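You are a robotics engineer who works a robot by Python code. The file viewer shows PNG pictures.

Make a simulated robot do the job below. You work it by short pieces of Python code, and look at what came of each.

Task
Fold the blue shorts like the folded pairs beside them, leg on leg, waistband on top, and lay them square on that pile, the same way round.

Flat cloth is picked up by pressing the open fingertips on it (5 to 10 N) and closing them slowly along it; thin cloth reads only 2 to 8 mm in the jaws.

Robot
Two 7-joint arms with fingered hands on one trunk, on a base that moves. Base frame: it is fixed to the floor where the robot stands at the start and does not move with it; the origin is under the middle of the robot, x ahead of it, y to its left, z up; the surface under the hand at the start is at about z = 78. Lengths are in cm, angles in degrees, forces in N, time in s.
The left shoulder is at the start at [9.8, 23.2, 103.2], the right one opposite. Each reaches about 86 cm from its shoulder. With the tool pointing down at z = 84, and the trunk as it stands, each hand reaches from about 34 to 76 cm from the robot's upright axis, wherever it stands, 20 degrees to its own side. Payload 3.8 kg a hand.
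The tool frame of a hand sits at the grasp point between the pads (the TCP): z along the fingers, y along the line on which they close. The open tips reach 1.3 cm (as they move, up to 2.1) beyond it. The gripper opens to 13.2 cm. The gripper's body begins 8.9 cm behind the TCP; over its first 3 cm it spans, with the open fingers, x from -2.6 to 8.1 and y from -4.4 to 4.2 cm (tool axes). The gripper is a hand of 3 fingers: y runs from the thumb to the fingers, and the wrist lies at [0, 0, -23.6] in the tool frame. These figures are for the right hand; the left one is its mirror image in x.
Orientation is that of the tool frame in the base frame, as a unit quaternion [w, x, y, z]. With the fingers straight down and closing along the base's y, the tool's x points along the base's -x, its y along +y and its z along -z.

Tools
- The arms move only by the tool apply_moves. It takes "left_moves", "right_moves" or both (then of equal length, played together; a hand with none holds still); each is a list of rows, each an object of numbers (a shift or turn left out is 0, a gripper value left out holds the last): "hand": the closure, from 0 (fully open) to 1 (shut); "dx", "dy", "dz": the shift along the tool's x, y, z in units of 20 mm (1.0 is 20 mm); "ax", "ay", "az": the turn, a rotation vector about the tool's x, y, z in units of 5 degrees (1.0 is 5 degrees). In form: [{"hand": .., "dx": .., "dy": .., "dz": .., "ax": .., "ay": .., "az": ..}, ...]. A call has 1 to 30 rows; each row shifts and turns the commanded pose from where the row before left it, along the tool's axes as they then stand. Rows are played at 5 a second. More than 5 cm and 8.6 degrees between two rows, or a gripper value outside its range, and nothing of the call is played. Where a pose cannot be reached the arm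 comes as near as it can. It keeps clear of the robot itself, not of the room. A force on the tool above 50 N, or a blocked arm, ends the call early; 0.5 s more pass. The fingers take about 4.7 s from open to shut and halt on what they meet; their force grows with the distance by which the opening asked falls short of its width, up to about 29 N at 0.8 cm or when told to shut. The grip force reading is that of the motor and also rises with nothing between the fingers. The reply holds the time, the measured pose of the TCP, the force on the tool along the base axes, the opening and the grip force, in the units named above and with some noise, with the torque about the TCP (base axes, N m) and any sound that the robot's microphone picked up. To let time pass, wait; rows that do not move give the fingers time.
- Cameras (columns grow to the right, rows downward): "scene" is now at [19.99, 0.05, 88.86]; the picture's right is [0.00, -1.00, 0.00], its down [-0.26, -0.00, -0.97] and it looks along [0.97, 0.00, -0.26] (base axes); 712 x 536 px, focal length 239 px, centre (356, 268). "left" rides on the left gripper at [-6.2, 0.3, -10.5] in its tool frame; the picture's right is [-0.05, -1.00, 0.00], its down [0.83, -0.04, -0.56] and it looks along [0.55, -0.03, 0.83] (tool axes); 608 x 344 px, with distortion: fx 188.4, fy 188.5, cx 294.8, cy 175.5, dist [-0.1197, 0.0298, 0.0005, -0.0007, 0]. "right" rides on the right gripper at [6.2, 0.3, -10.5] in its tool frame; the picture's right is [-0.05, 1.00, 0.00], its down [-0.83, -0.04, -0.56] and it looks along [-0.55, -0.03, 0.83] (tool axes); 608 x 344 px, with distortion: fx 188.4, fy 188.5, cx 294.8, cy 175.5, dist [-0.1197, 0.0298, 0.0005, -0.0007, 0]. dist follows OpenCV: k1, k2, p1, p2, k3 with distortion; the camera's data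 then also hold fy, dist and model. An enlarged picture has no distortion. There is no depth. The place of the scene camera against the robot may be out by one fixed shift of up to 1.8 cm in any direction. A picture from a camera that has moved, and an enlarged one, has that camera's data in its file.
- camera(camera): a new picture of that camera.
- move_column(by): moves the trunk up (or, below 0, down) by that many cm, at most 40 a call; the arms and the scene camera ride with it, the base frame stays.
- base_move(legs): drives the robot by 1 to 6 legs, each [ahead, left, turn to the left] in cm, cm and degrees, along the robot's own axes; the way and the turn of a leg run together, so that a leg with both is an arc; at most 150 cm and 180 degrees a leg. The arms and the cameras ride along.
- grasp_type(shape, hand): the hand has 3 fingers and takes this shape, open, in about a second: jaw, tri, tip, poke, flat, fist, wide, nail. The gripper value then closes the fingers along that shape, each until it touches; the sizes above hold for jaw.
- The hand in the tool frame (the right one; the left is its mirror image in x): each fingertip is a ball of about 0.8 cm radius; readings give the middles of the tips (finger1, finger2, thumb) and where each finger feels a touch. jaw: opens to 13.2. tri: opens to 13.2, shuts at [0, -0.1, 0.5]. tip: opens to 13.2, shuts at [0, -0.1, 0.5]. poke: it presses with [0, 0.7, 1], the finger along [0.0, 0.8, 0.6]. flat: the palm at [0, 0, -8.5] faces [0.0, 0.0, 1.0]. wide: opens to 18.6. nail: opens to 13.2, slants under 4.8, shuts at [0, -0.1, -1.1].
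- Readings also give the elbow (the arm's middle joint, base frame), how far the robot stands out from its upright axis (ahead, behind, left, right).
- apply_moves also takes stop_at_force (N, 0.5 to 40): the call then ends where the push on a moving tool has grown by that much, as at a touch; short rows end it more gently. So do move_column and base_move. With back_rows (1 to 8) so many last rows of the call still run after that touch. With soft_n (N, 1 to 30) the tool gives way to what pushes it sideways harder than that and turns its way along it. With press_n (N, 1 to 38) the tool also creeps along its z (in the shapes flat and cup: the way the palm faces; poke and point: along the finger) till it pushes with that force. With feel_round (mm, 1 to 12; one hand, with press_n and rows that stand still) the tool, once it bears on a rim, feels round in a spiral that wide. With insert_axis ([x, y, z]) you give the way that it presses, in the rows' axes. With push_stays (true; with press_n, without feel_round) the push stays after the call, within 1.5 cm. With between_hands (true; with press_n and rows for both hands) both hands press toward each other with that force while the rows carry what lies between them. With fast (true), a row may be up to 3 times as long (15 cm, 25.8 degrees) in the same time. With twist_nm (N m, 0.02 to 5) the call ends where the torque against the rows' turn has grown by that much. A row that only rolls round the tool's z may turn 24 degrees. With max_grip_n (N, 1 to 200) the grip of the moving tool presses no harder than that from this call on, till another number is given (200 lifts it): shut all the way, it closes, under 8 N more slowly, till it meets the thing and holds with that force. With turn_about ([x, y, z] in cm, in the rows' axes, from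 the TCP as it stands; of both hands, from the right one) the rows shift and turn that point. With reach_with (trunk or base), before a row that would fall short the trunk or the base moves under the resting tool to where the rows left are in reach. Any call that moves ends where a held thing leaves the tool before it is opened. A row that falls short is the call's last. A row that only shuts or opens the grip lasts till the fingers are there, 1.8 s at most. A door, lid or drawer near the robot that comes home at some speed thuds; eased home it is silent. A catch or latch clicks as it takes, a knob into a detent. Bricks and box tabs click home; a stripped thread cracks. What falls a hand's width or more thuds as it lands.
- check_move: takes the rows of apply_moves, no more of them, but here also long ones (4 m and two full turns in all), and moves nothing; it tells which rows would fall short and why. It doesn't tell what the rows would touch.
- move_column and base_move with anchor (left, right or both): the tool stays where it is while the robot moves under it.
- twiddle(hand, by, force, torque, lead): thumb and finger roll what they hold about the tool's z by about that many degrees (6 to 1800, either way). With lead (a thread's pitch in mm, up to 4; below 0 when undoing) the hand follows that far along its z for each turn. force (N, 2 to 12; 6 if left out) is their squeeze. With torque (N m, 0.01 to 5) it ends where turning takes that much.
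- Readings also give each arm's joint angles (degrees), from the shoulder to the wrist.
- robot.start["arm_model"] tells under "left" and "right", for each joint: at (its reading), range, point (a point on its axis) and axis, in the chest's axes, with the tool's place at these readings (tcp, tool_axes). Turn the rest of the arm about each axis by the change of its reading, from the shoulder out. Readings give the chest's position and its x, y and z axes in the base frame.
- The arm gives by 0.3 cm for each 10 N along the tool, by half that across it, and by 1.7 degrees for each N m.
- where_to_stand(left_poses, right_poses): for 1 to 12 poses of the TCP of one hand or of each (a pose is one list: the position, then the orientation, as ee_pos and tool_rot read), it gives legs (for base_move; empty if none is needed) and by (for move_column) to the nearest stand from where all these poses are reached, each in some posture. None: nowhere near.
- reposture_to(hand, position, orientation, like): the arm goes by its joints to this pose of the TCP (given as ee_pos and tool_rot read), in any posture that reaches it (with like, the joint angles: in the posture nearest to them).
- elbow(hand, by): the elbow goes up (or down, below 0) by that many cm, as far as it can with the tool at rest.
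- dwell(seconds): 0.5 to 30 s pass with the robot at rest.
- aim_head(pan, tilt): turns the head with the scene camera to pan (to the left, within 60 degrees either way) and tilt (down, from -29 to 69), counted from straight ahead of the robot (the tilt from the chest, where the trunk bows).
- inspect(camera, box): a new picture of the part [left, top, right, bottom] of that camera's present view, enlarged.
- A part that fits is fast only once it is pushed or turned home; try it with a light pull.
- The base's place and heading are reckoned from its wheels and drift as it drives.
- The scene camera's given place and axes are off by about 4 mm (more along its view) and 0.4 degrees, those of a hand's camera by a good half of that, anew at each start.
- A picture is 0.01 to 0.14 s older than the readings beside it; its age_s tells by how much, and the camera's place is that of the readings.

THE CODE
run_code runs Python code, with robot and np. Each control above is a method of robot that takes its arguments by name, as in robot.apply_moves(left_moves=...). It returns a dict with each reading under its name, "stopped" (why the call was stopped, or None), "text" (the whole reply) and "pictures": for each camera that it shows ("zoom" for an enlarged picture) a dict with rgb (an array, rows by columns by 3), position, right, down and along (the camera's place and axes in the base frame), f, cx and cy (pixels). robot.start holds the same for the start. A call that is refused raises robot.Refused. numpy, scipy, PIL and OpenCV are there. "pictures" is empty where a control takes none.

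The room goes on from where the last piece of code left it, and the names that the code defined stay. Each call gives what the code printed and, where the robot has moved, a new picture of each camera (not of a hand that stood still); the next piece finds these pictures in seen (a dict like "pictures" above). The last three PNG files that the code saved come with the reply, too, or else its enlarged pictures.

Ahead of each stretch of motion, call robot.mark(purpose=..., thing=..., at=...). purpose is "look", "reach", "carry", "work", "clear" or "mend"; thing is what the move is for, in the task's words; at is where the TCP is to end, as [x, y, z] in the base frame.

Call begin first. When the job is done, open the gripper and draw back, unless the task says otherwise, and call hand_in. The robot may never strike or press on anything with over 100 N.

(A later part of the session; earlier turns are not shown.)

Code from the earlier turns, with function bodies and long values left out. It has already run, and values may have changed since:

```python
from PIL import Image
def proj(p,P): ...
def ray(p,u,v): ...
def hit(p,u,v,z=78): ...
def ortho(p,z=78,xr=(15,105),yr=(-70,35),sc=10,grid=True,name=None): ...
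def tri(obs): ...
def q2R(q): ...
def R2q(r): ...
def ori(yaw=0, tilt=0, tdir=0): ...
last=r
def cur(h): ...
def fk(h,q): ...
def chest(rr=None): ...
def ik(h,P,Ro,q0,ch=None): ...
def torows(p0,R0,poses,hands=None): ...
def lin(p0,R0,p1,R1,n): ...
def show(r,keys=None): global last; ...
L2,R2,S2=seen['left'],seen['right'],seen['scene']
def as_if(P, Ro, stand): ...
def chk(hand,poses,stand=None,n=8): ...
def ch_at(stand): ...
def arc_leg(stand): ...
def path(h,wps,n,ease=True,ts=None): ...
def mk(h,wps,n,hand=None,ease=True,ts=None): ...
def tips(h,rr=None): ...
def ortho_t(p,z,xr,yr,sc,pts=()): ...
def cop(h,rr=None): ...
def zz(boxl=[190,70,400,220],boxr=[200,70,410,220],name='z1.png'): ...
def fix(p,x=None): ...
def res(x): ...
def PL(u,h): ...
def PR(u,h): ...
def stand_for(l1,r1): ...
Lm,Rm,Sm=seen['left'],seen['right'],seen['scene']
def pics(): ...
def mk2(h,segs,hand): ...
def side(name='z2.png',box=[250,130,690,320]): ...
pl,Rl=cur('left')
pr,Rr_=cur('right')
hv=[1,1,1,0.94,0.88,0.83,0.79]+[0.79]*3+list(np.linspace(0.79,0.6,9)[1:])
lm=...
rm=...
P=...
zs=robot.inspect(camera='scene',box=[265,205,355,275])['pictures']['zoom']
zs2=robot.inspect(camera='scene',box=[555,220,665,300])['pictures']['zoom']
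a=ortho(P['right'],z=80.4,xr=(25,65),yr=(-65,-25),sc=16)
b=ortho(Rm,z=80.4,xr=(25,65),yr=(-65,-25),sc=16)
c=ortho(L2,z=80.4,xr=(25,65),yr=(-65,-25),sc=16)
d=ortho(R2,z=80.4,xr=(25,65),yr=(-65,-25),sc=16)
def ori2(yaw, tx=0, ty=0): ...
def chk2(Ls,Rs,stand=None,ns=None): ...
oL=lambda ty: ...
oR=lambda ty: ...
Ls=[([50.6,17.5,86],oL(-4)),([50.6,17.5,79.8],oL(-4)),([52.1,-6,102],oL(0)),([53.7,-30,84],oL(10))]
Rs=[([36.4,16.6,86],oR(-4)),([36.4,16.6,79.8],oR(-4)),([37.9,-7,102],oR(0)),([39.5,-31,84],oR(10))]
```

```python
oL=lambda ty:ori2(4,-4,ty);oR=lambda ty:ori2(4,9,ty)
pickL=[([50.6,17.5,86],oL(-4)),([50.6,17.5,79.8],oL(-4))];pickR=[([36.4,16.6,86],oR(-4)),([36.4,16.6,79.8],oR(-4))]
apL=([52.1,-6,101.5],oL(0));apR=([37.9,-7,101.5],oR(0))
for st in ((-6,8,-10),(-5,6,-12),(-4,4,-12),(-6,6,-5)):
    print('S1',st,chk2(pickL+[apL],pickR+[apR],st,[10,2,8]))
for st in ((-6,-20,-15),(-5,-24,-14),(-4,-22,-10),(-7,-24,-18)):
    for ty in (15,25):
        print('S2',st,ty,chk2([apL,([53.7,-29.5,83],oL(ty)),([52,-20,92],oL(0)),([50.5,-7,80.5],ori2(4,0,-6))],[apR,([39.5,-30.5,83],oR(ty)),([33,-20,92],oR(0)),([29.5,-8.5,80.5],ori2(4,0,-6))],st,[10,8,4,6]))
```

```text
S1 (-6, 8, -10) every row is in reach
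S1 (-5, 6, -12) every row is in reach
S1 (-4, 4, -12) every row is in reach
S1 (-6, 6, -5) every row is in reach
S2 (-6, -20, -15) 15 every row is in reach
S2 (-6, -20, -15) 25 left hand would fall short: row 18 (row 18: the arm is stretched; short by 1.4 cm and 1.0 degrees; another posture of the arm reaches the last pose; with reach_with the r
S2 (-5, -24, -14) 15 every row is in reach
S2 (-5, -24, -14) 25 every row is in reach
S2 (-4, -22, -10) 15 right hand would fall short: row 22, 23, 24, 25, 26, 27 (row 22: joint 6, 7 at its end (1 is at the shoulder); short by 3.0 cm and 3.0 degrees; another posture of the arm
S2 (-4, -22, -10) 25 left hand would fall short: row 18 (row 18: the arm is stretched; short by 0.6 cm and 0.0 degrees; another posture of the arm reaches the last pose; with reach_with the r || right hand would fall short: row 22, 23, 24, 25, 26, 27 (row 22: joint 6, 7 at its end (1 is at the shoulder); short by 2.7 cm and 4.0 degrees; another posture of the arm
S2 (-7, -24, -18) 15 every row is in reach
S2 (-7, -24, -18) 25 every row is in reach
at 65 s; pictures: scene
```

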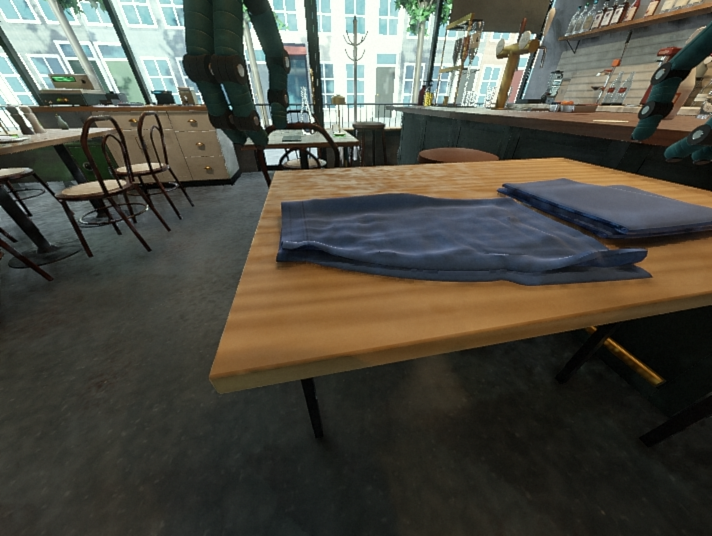

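```python
robot.mark(purpose='mend',thing='blue shorts: curled hem corner',at=[22.2,-26.6,80.2])
Ro=ori2(88,-8,0);th=np.array(last['right_fingertips'][2])
T=lambda p:np.array(p)-Ro.apply(th)
print(T([30.6,-25.8,80.15]))
rm=mk('right',[(T([30.9,-25.6,84]),ori2(86,-6,0)),(T([30.4,-25.9,80.2]),Ro)],7,0.6)
p1=T([30.4,-25.9,80.2]);p2=T([25.6,-26.6,80.05]);p3=T([25.6,-26.6,79.2])
rm+=torows(p1,Ro,lin(p1,Ro,p2,Ro,6),[0.6]*6)
c=robot.check_move(right_moves=rm+torows(p2,Ro,lin(p2,Ro,p3,Ro,2)));print(c['text'])
if 'short' not in c['text']:
    r=robot.apply_moves(right_moves=rm);show(r)
    p,Rq=cur('right')
    r=robot.apply_moves(right_moves=torows(p,Rq,lin(p,Rq,p3,Ro,3)),stop_at_force=2.5);show(r);print(tips('right'))
    z2=robot.inspect(camera='right',box=[170,70,380,220])['pictures']['zoom'];Image.fromarray(z2['rgb']).save('z0.png')
    side(box=[520,190,712,320])
```

```text
[ 27.15 -25.69  80.98]
every row is in reach
right fingertips at the last pose, as now bent (base frame): [[18.7, -27.6, 79.9], [18.8, -25.2, 79.8], [25.6, -26.6, 79.1]]
time_s=68.1 | stopped=None | left_ee_pos=[34.71, 17.17, 95.11] | left_contact_force=[-0.1, 0.4, -0.1] | left_width=5.21 | left_finger_force=0.0 | left_joint angles=[117.4, 44.8, -80.1, 98.5, -85.9, 84.6, 56.8] | right_ee_pos=[22.17, -26.54, 80.82] | right_contact_force=[0.3, -0.1, -0.3] | right_width=5.14 | right_finger_force=0.0 | right_joint angles=[-44.3, 121.6, 37.0, 114.9, -75.7, 57.6, 38.9] | robot x, y, heading=[-14.66, 10.72, 4.6] | chest position=[-12.14, 11.12, 112.03]
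time_s=69.3 | stopped=stopped in row 3 (right hand): the force on the tool changed by as much as was asked; the commanded pose now lies on the row's line, as far along as the tool got | left_ee_pos=[34.71, 17.18, 95.1] | left_contact_force=[0.0, 0.5, -0.1] | left_width=5.21 | left_finger_force=0.0 | left_joint angles=[117.4, 44.8, -80.1, 98.5, -85.9, 84.6, 56.8] | right_ee_pos=[22.19, -26.5, 80.43] | right_contact_force=[0.0, -0.2, 1.7] | right_width=5.18 | right_finger_force=0.1 | right_joint angles=[-44.9, 122.3, 36.7, 114.7, -75.8, 56.6, 39.0] | robot x, y, heading=[-14.66, 10.72, 4.6] | chest position=[-12.14, 11.13, 112.03]
[[ 18.75 -27.66  80.3 ]
 [ 18.77 -25.16  80.23]
 [ 25.64 -26.61  79.61]]
at 69 s; pictures: scene, right, z0.png, z2.png
```

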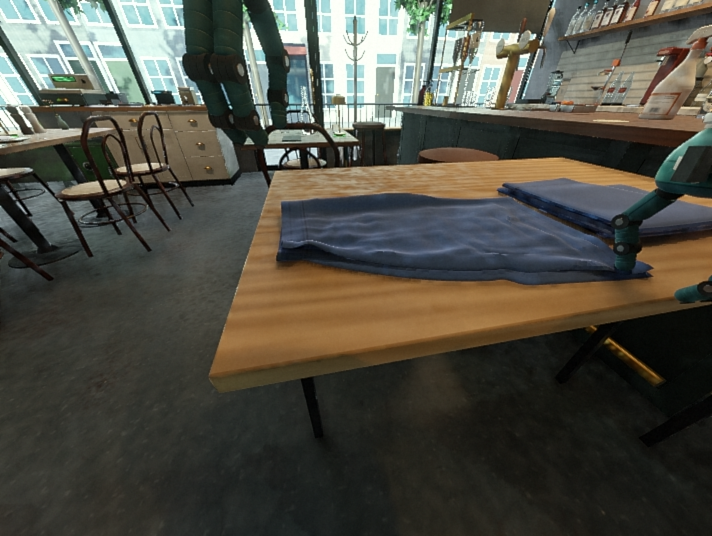

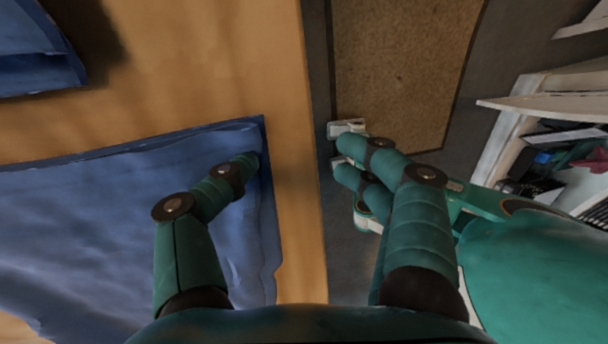

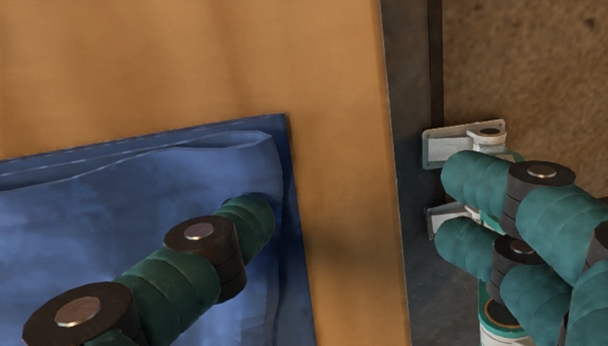

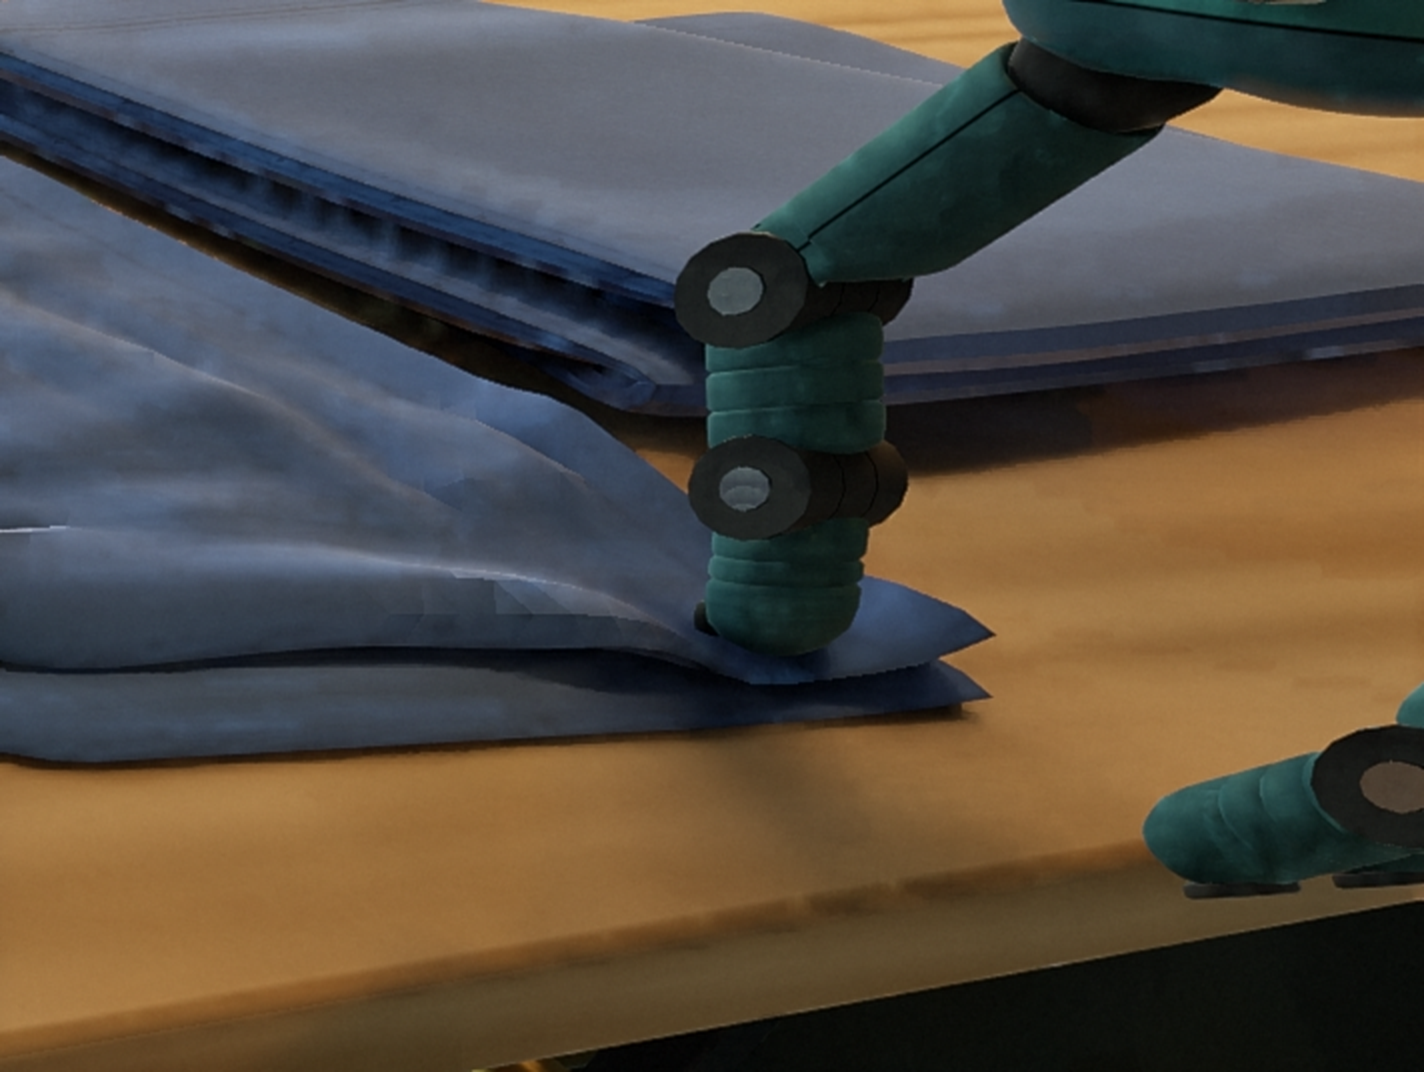

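```python
robot.mark(purpose='reach',thing='waistband of the blue shorts',at=[36.4,16.7,80])
p,Rq=cur('right')
n=18
rm=mk('right',[(p+[0.5,0.3,4],ori2(82,-6,0)),([29,-8,90],ori2(45,2,0)),([35,15,89],ori2(8,9,-2))],n,0.6,ts=[0,0.14,0.55,1])
lm=mk('left',[([46,18,94],ori2(25,4,0)),([49,18,91],ori2(4,2,-3))],n,0.6,ts=[0,0.65,1])
c=robot.check_move(left_moves=lm,right_moves=rm);print(c['text'])
if 'short' not in c['text']:
    r=robot.apply_moves(left_moves=lm,right_moves=rm);show(r);print(r['right_elbow'],r['left_elbow'])
    if r['stopped'] is None:
        leg=arc_leg((-6,7,-12));print(leg)
        r=robot.base_move(legs=[leg],anchor='both');show(r);print(r['text'][-200:])
```

```text
right hand would fall short: row 12, 13, 14, 15, 16, 17, 18 (row 12: joint 1, 2 at its end (1 is at the shoulder); short by 3.7 cm and 5.0 degrees; the last pose is in reach with the trunk moved by -25.0 cm; with reach_with the robot looks for a place from which the rows are in reach)
left fingertips at the last pose, as now bent (base frame): [[50.0, 21.4, 90.3], [47.6, 21.2, 90.3], [49.3, 14.5, 90.8]]
right fingertips at the last pose, as now bent (base frame): [[33.5, 18.2, 88.0], [35.8, 18.6, 88.4], [35.5, 11.6, 88.8]]
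at 69 s; pictures: scene
```

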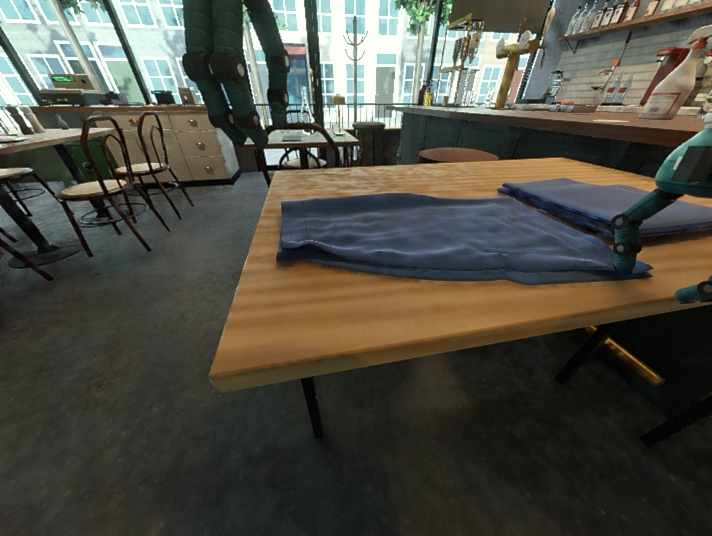

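```python
p,Rq=cur('right')
cands={
'a':([(p+[1,0.3,6],ori2(84,-4,0)),([28,-22,95],ori2(68,8,0)),([32,-4,95],ori2(40,9,0)),([35,15,89],ori2(8,9,-2))],None),
'b':([(p+[1,0.3,6],ori2(84,-2,0)),([30,-22,94],ori2(68,18,0)),([34,-4,93],ori2(40,15,0)),([35,15,89],ori2(8,9,-2))],None),
'c':([(p+[2,0,7],ori2(84,0,0)),([36,-20,95],ori2(66,8,0)),([38,-3,94],ori2(38,9,0)),([35,15,89],ori2(8,9,-2))],None),
'd':([(p+[1,0,7],ori2(84,0,0)),([29,-24,100],ori2(66,10,0)),([33,-6,98],ori2(38,9,0)),([35,15,89],ori2(8,9,-2))],None),
'e':([(p+[1,0,7],ori2(84,5,0)),([29,-20,92],ori2(66,25,0)),([33,-4,92],ori2(38,20,0)),([35,15,89],ori2(8,9,-2))],None),
}
for k_,(w,ts) in cands.items():
    try:
        rm=mk('right',w,22,0.6,ts=ts);lm=mk('left',[([46,18,94],ori2(25,4,0)),([49,18,91],ori2(4,2,-3))],22,0.6,ts=[0,0.65,1])
        print(k_,robot.check_move(left_moves=lm,right_moves=rm)['text'].split('\n')[0][:220])
    except AssertionError as e: print(k_,e)
q,e,ea,el=ik('right',[35,15,89],ori2(8,9,-2),[100,30,-70,70,-80,85,110]);print(q,e,el)
```

```text
a right hand would fall short: row 15, 16, 17, 18, 19, 20, 21, 22 (row 15: joint 2 at its end (1 is at the shoulder); short by 3.2 cm and 5.0 degrees; the last pose is in reach with the trunk moved by -25.0 cm; with reach_
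b right hand would fall short: row 15, 16, 17, 18, 19, 20, 21, 22 (row 15: joint 2 at its end (1 is at the shoulder); short by 2.6 cm and 4.0 degrees; the last pose is in reach with the trunk moved by -25.0 cm; with reach_
c right hand would fall short: row 14, 15, 16, 17, 18, 19, 20, 21, 22 (row 14: joint 2 at its end (1 is at the shoulder); short by 2.3 cm and 3.0 degrees; the last pose is in reach with the trunk moved by -25.0 cm; with re
d right hand would fall short: row 15, 16, 17, 18, 19, 20, 21, 22 (row 15: joint 2 at its end (1 is at the shoulder); short by 2.5 cm and 3.0 degrees; the last pose is in reach with the trunk moved by -25.0 cm; with reach_
e right hand would fall short: row 15, 16, 17, 18, 19, 20, 21, 22 (row 15: joint 1, 2 at its end (1 is at the shoulder); short by 1.8 cm and 3.0 degrees; the last pose is in reach with the trunk moved by -25.0 cm; with rea
[106.14  35.55 -73.54  95.01 -99.6   90.93 168.63] 0.0006952333187794352 [ 26.61 -13.72 112.64]
at 69 s; pictures: scene
```

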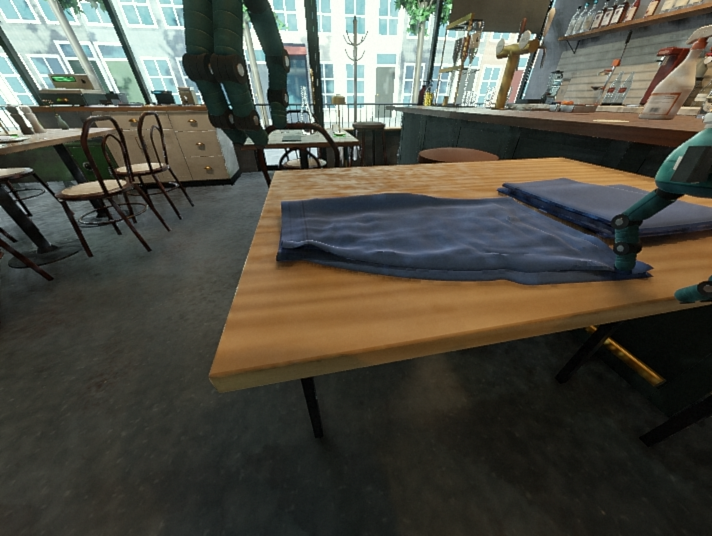

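```python
c,C=chest()
def fkb(h,q):
    p,Rm,pts=fk(h,q);return C@p+c,C@Rm,[C@x+c for x in pts]
for P0,R0_ in (([26,-25,91],ori2(78,4,0)),([28,-25,94],ori2(72,8,0))):
    q0,e,_,_=ik('right',P0,R0_,last['right_joint angles'])
    q1,e1,_,_=ik('right',[34,11,91],ori2(22,9,-2),[100,35,-70,90,-95,88,150])
    print(q0.round(0),q1.round(0),e,e1)
    for t in np.linspace(0,1,9):
        p,Rm,pts=fkb('right',q0+(q1-q0)*t);print(p.round(1),Rm[:,2].round(2),'elbow',pts[3].round(0))
```

```text
[-33. 110.  49. 121. -81.  72.  55.] [105.  43. -70. 103. -98.  94. 155.] 0.0003958583629631596 0.00019425309619721794
[ 26. -25.  91.] [ 0.07 -0.   -1.  ] elbow [  1. -42. 122.]
[ 26.8 -28.2  90.8] [ 0.12  0.04 -0.99] elbow [ -2. -44. 118.]
[ 27.8 -28.   88.9] [ 0.13  0.13 -0.98] elbow [ -2. -45. 113.]
[ 29.6 -24.3  86.5] [ 0.11  0.24 -0.96] elbow [  1. -44. 108.]
[ 31.7 -17.6  84.9] [ 0.06  0.32 -0.94] elbow [  5. -42. 104.]
[33.4 -9.2 84.8] [ 0.    0.35 -0.94] elbow [ 12. -37. 102.]
[34.1 -0.8 86.1] [-0.04  0.29 -0.96] elbow [ 18. -32. 103.]
[33.9  6.3 88.2] [ 0.    0.16 -0.99] elbow [ 23. -25. 107.]
[34. 11. 91.] [ 0.16 -0.03 -0.99] elbow [ 26. -18. 113.]
[-31. 110.  52. 119. -81.  74.  60.] [105.  43. -70. 103. -98.  94. 155.] 0.000426720094159264 0.00019425309619721794
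[ 28. -25.  94.] [ 0.14 -0.   -0.99] elbow [  1. -42. 122.]
[ 28.4 -28.3  93.4] [ 0.17  0.04 -0.98] elbow [ -2. -44. 118.]
[ 29.2 -28.2  91. ] [ 0.18  0.13 -0.98] elbow [ -2. -45. 113.]
[ 30.8 -24.5  88.2] [ 0.15  0.24 -0.96] elbow [  1. -44. 108.]
[ 32.8 -17.7  86.3] [ 0.09  0.33 -0.94] elbow [  6. -41. 104.]
[34.2 -9.2 85.9] [ 0.02  0.36 -0.93] elbow [ 12. -37. 102.]
[34.6 -0.7 86.8] [-0.02  0.3  -0.95] elbow [ 18. -32. 103.]
[34.1  6.4 88.6] [ 0.01  0.16 -0.99] elbow [ 23. -25. 107.]
[34. 11. 91.] [ 0.16 -0.03 -0.99] elbow [ 26. -18. 113.]
at 69 s; pictures: none, as the robot has not moved
```

```python
robot.mark(purpose='reach',thing='waistband of the blue shorts',at=[36.4,16.7,80])
p,Rq=cur('right')
n=11
rm=mk('right',[(p+[0.8,0.2,5],ori2(84,-4,0)),([28,-24.5,94],ori2(72,8,0))],n,0.6)
lm=mk('left',[([49,19,92],ori2(6,2,-3))],n,0.6)
c_=robot.check_move(left_moves=lm,right_moves=rm);print(c_['text'])
if 'short' not in c_['text']:
    r=robot.apply_moves(left_moves=lm,right_moves=rm);show(r)
    Pup=pics()
    r=robot.reposture_to(hand='right',position=[34,11,92],orientation=R2q(ori2(22,9,-2)),like=[105,43,-70,103,-98,94,155]);show(r)
    if r['stopped'] is None:
        leg=arc_leg((-6,7,-12));print(leg)
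        r=robot.base_move(legs=[leg],anchor='both');show(r);print(r['text'][-200:])
```

```text
every row is in reach
left fingertips at the last pose, as now bent (base frame): [[49.9, 22.4, 91.3], [47.5, 22.2, 91.3], [49.4, 15.5, 91.8]]
right fingertips at the last pose, as now bent (base frame): [[24.5, -24.5, 92.9], [25.2, -22.2, 93.0], [31.3, -25.5, 94.0]]
time_s=72.6 | stopped=None | left_ee_pos=[48.99, 18.95, 92.02] | left_contact_force=[-0.1, 0.3, 0.0] | left_width=5.21 | left_finger_force=0.1 | left_joint angles=[113.2, 27.6, -77.7, 46.3, -83.9, 86.6, -45.6] | right_ee_pos=[28.03, -24.42, 93.97] | right_contact_force=[-0.1, -0.3, -0.2] | right_width=5.21 | right_finger_force=0.0 | right_joint angles=[-24.8, 110.6, 46.4, 120.3, -80.5, 74.0, 61.6] | robot x, y, heading=[-14.66, 10.72, 4.6] | chest position=[-12.12, 11.13, 112.03]
time_s=77.8 | stopped=None | left_ee_pos=[48.98, 18.95, 91.98] | left_contact_force=[0.0, 0.1, -0.2] | left_width=5.21 | left_finger_force=0.0 | left_joint angles=[113.2, 27.6, -78.4, 46.1, -83.3, 86.3, -45.7] | right_ee_pos=[34.02, 10.92, 91.96] | right_contact_force=[0.1, -0.2, -0.1] | right_width=5.21 | right_finger_force=0.0 | right_joint angles=[105.8, 43.2, -70.2, 103.3, -97.1, 93.8, 155.2] | robot x, y, heading=[-14.66, 10.72, 4.6] | chest position=[-12.11, 11.09, 112.12]
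[8.913150631979601, -3.164452425403365, -16.6]
time_s=80.7 | stopped=None | left_ee_pos=[48.88, 19.27, 91.98] | left_contact_force=[0.0, 0.0, -0.1] | left_width=5.21 | left_finger_force=0.0 | left_joint angles=[102.8, 73.1, -75.9, 102.9, -82.9, 82.4, -19.3] | right_ee_pos=[33.94, 11.21, 91.9] | right_contact_force=[0.2, -0.2, 0.0] | right_width=5.21 | right_finger_force=0.1 | right_joint angles=[112.6, 18.2, -71.3, 98.6, -97.7, 94.9, 159.7] | robot x, y, heading=[-6.08, 7.25, -11.7] | chest position=[-3.52, 6.55, 112.11]
]
stands out: [59.0, 28.0, 53.0, 31.0]
chest position: [-3.52, 6.55, 112.11]
chest axes: [[0.9137, -0.1878, -0.3604], [0.2014, 0.9795, 0.0002], [0.3529, -0.0728, 0.9328]]
head pan, tilt: [-12.1, 35.0]
at 81 s; pictures: scene, right, left
```

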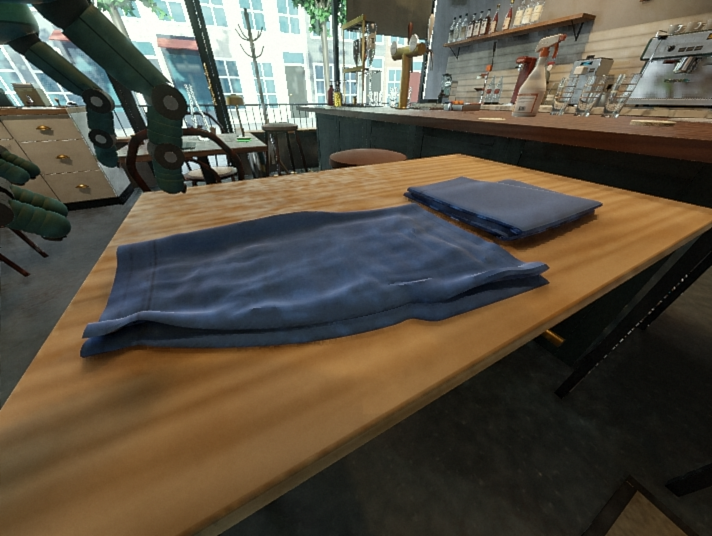

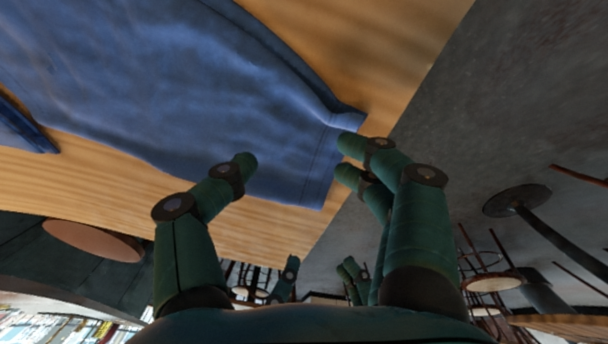

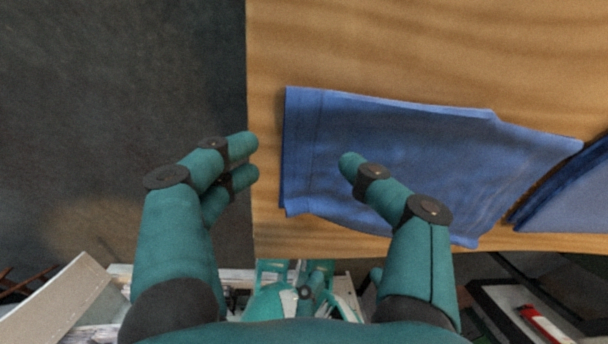

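```python
P=pics()
a=ortho(P['left'],z=79.0,xr=(20,60),yr=(-36,28),sc=18);b=ortho(P['right'],z=79.0,xr=(20,60),yr=(-36,28),sc=18)
Image.fromarray(np.vstack([a,b])).save('z0.png')
z1,z2=zz([250,70,370,230],[280,90,400,220],'z1.png')
Image.open('z1.png').resize((1824,519),Image.LANCZOS).save('z1.png')
print(P['left']['position'],P['right']['position'])
side(box=[60,190,560,380]);
```

```text
[ 54.77  20.76 102.62] [ 26.53   9.43 101.34]
at 81 s; pictures: z0.png, z1.png, z2.png
```

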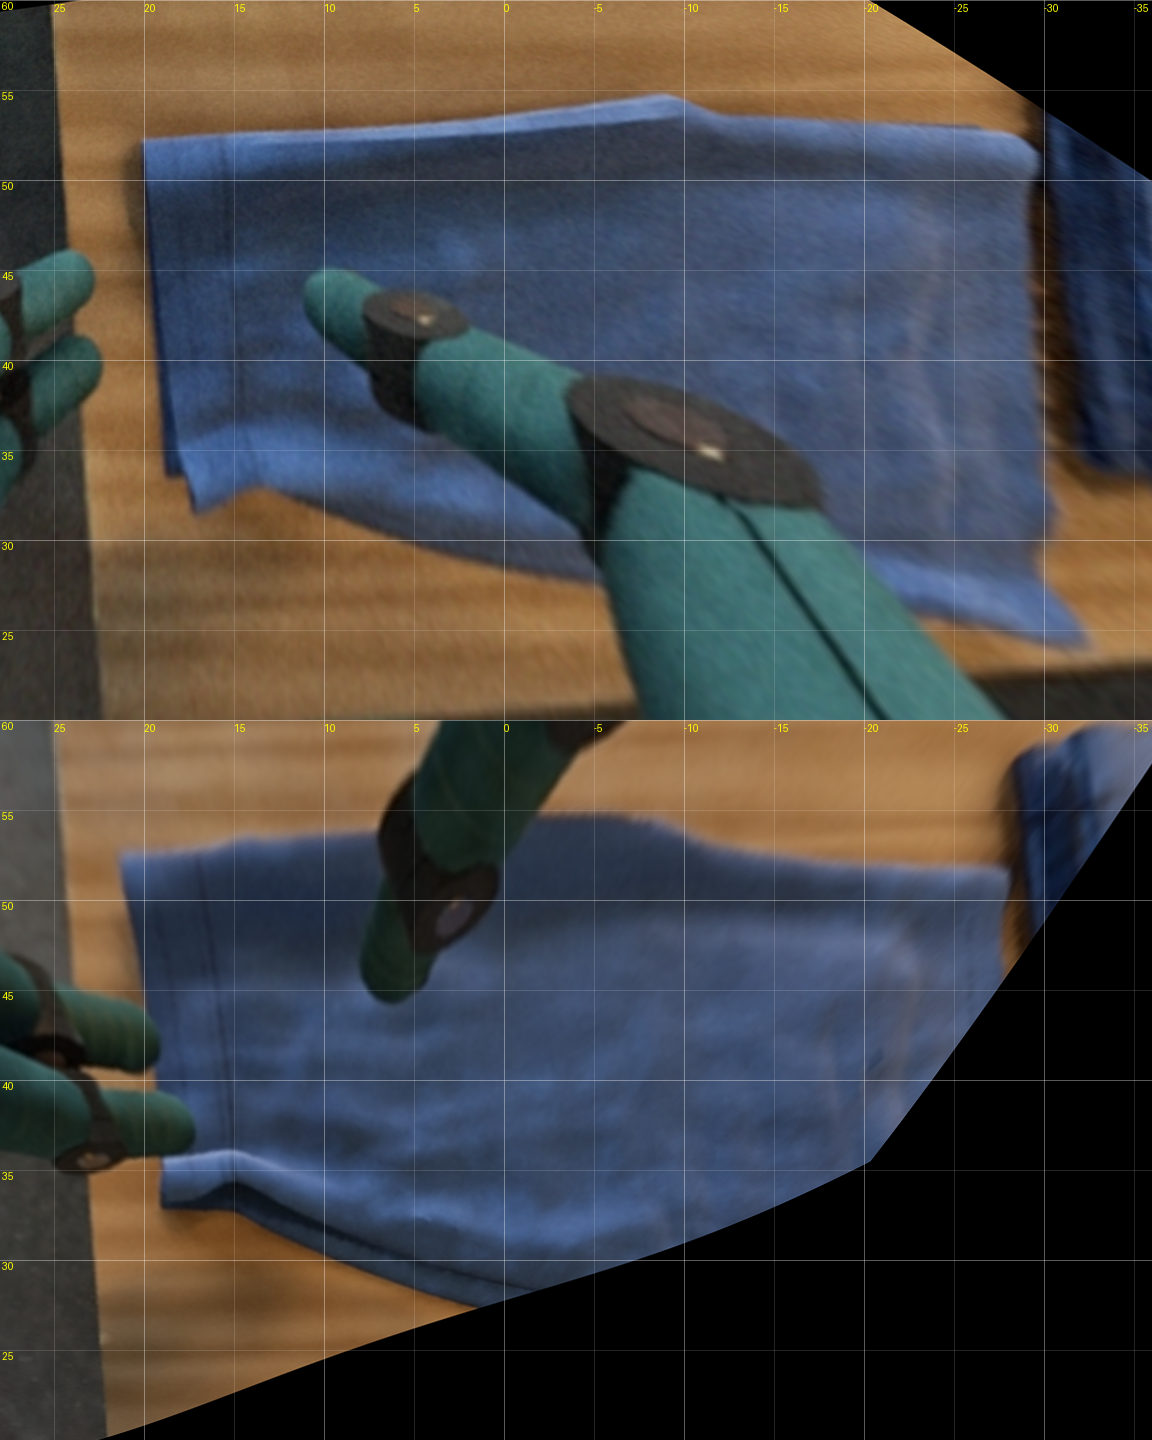

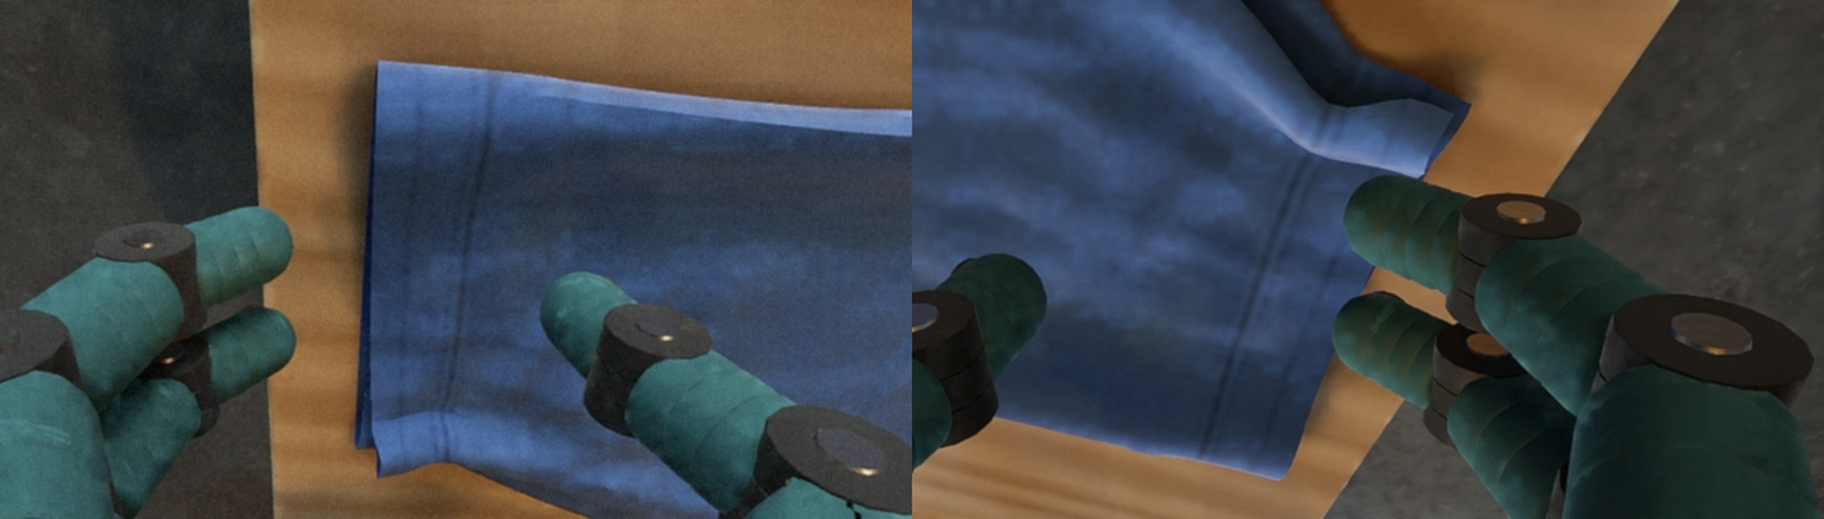

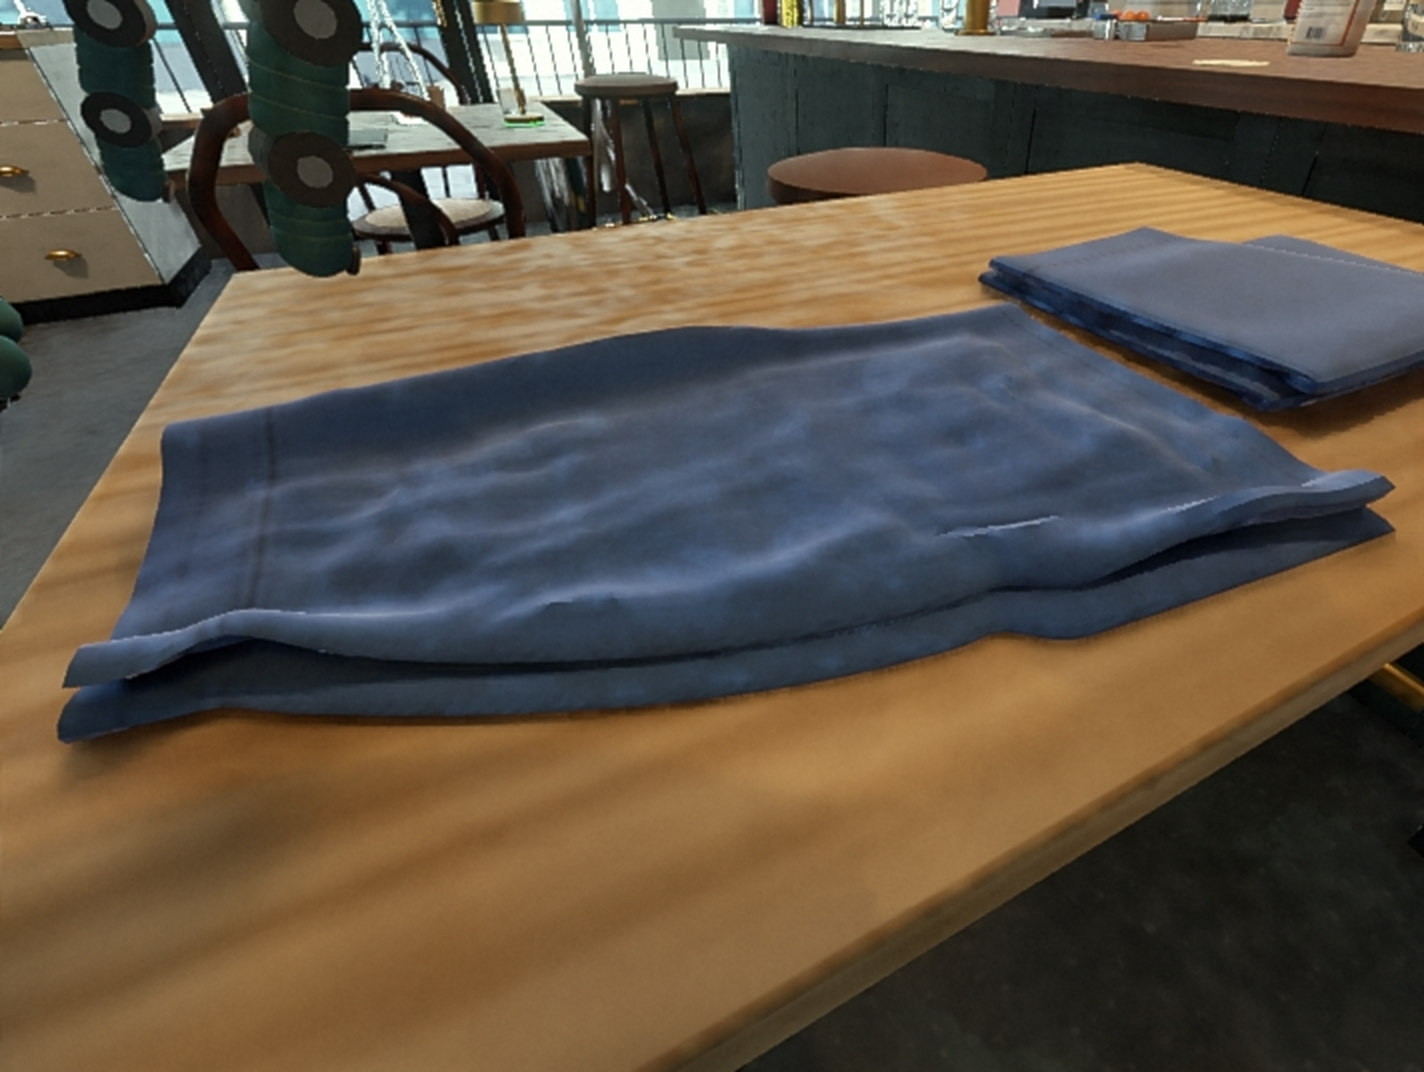

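```python
oL=lambda ty:ori2(4,-4,ty);oR=lambda ty:ori2(6,9,ty)
n=7
lm=mk('left',[([49.7,17.5,84.5],oL(-3.6)),([49.6,17.35,80.6],oL(-3.6))],n,0.6)
rm=mk('right',[([36.2,16.2,84.5],oR(-2.8)),([36.4,16.6,80.6],oR(-2.8))],n,0.6)
c_=robot.check_move(left_moves=lm,right_moves=rm);print(c_['text'])
print(chk2([([49.6,17.35,80.2],oL(-3.6)),([49.8,14.8,80.2],oL(-12)),([51,-6,101.5],oL(0))],[([36.4,16.6,80.2],oR(-2.8)),([36.5,14,80.2],oR(-12)),([37.8,-7,101.5],oR(0))],None,[6,4,8]))
if 'short' not in c_['text']:
    r=robot.apply_moves(left_moves=lm,right_moves=rm);show(r)
    r=robot.apply_moves(left_moves=[{}]*6,right_moves=[{}]*6,press_n=7);show(r)
    print(cop('left'),cop('right'));print(tips('left'),tips('right'))
    print([l for l in r['text'].split('\n') if 'touch' in l or 'short' in l])
    zz([200,80,400,230],[200,80,400,230],'z1.png');Image.open('z1.png').resize((1824,519),Image.LANCZOS).save('z1.png')
```

```text
every row is in reach
left fingertips at the last pose, as now bent (base frame): [[50.5, 20.8, 79.8], [48.1, 20.6, 80.0], [49.8, 13.8, 80.4]]
right fingertips at the last pose, as now bent (base frame): [[34.9, 19.8, 79.6], [37.3, 20.1, 80.0], [36.8, 13.0, 80.5]]
every row is in reach
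time_s=82.5 | stopped=None | left_ee_pos=[49.57, 17.38, 80.57] | left_contact_force=[-0.1, 0.3, 0.3] | left_width=5.21 | left_finger_force=0.2 | left_joint angles=[93.0, 62.8, -79.0, 91.7, -86.3, 75.5, -25.8] | right_ee_pos=[36.37, 16.59, 80.58] | right_contact_force=[-0.3, -0.2, 0.0] | right_width=5.21 | right_finger_force=0.1 | right_joint angles=[105.5, 4.5, -79.9, 79.4, -107.7, 86.2, 170.1] | robot x, y, heading=[-6.08, 7.26, -11.7] | chest position=[-3.54, 6.58, 112.11]
time_s=84.2 | stopped=None | left_ee_pos=[49.53, 17.24, 79.8] | left_contact_force=[-0.5, 0.9, 7.2] | left_width=5.28 | left_finger_force=0.1 | left_joint angles=[92.5, 62.1, -79.3, 91.3, -87.2, 74.9, -25.4] | right_ee_pos=[36.43, 16.68, 79.93] | right_contact_force=[-0.4, 0.0, 5.7] | right_width=5.25 | right_finger_force=0.1 | right_joint angles=[104.8, 4.3, -80.2, 78.8, -108.1, 85.3, 169.6] | robot x, y, heading=[-6.08, 7.26, -11.7] | chest position=[-3.62, 6.56, 112.13]
[0.9 2.2] [-1.8  3.2]
[[50.42 20.72 79.03]
 [48.01 20.52 79.18]
 [49.83 13.7  79.51]] [[34.89 19.92 79.13]
 [37.39 20.17 79.26]
 [36.93 13.05 79.73]]
['left_touch: [[-1.63, 3.37, 1.39], -, -]', 'right_touch: [[1.6, 3.44, 1.34], -, -]']
at 84 s; pictures: scene, right, left, z1.png
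```

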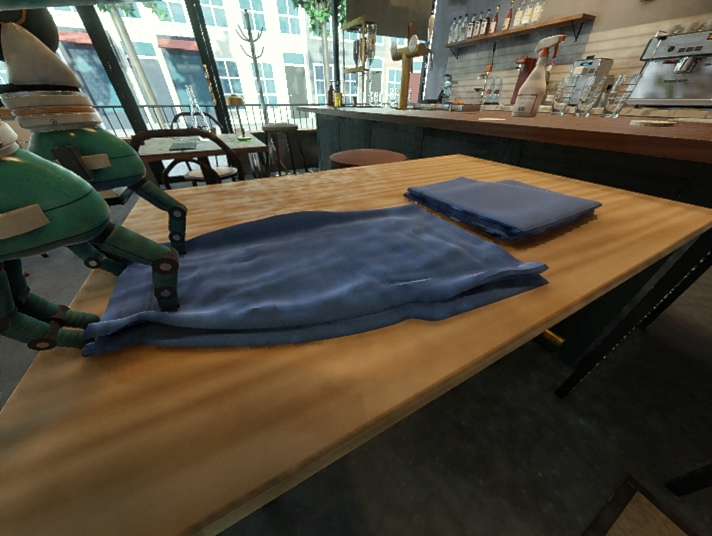

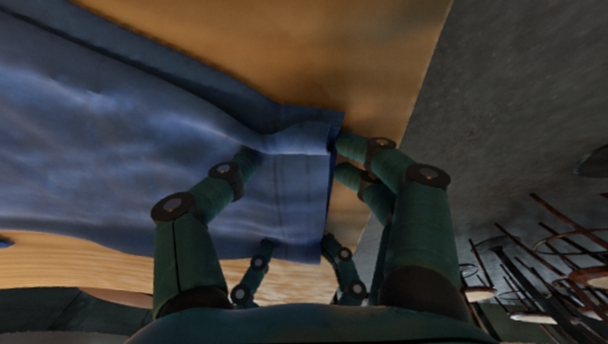

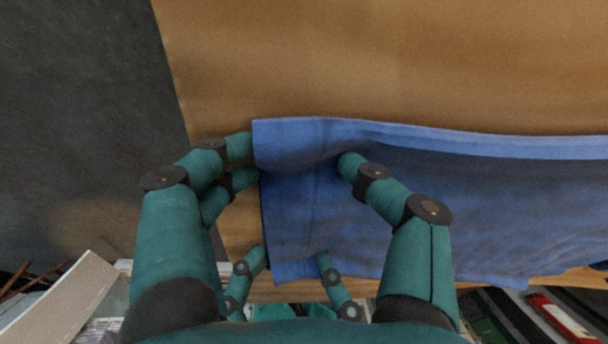

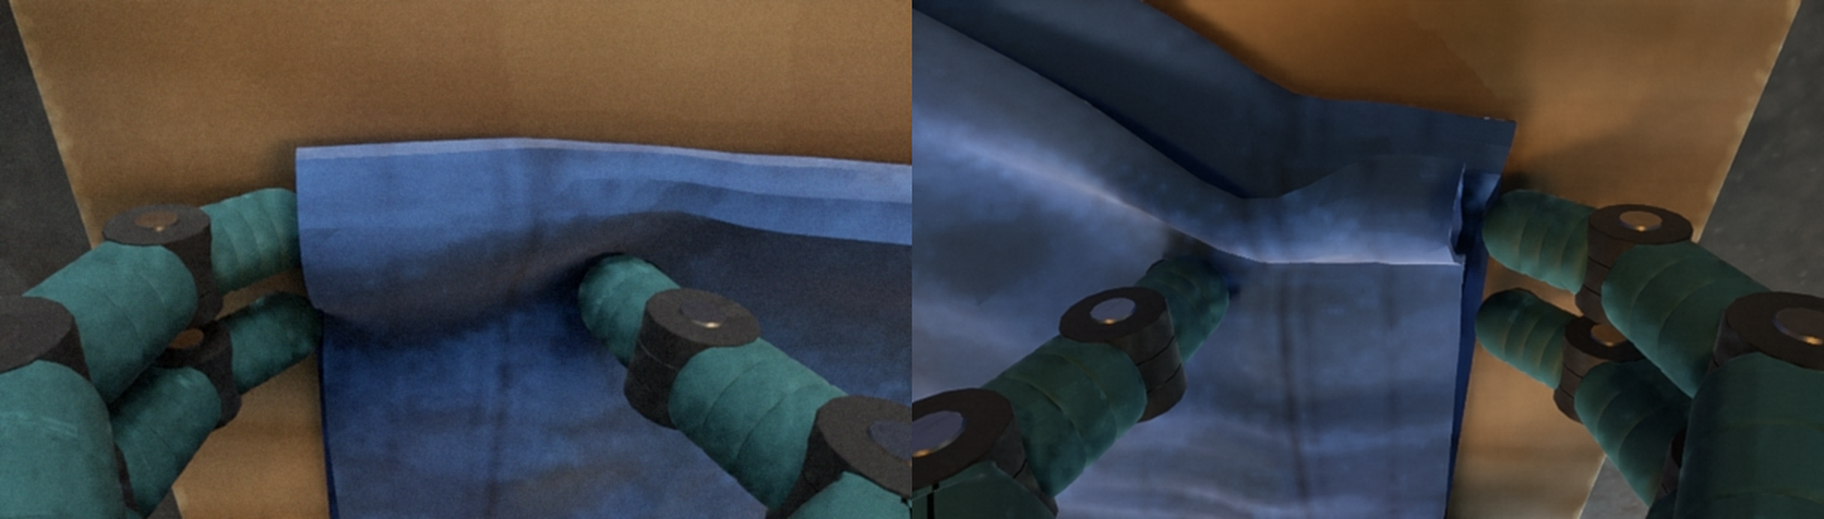

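```python
robot.mark(purpose='work',thing='waistband: pinch all layers',at=[36.6,14,80])
pl,Rl=cur('left');pr,Rr_=cur('right');ax=np.array([-0.065,0.998,0])
hv=[0.6,0.6]+list(np.linspace(0.6,1,11)[1:])+[1]*3
lm=mk2('left',[(pl+[0,0,-0.03],oL(-3.0),2),(pl-ax*1.35+[0,0,-0.03],oL(-4),5),(pl-ax*2.7+[0,0,-0.03],oL(-7),5),(pl-ax*2.7+[0,0,-0.03],oL(-7),3)],hv)
rm=mk2('right',[(pr+[0,0,-0.08],oR(-1.2),2),(pr-ax*1.35+[0,0,-0.08],oR(-1.8),5),(pr-ax*2.7+[0,0,-0.08],oR(-4),5),(pr-ax*2.7+[0,0,-0.08],oR(-4),3)],hv)
r=robot.apply_moves(left_moves=lm,right_moves=rm,press_n=7);show(r)
print(r['left_fingertips'],r['right_fingertips']);print(cop('left'),cop('right'))
print([l for l in r['text'].split('\n') if 'touch' in l or 'short' in l])
zz([200,80,400,230],[200,80,400,230],'z1.png');Image.open('z1.png').resize((1824,519),Image.LANCZOS).save('z1.png')
side(box=[30,200,290,390]);
```

```text
time_s=87.4 | stopped=None | left_ee_pos=[49.61, 14.65, 79.53] | left_contact_force=[-2.0, 2.0, 6.4] | left_width=1.33 | left_finger_force=28.7 | left_joint angles=[91.4, 60.2, -77.7, 89.9, -86.1, 72.2, -26.2] | right_ee_pos=[36.73, 14.0, 79.66] | right_contact_force=[1.4, 2.6, 7.4] | right_width=1.4 | right_finger_force=29.3 | right_joint angles=[104.3, 7.7, -81.3, 82.7, -108.8, 86.3, 170.5] | robot x, y, heading=[-6.08, 7.26, -11.7] | chest position=[-3.63, 6.6, 112.14]
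[[-1.19, 0.87, 0.31], [1.19, 0.82, 0.28], [-0.02, -0.5, -0.16]] [[1.16, 1.05, 0.36], [-1.18, 1.01, 0.32], [0.0, -0.8, 0.08]]
[ 0.1 -1.3] [-0.5  0.1]
[]
at 88 s; pictures: scene, right, left, z1.png, z2.png
```

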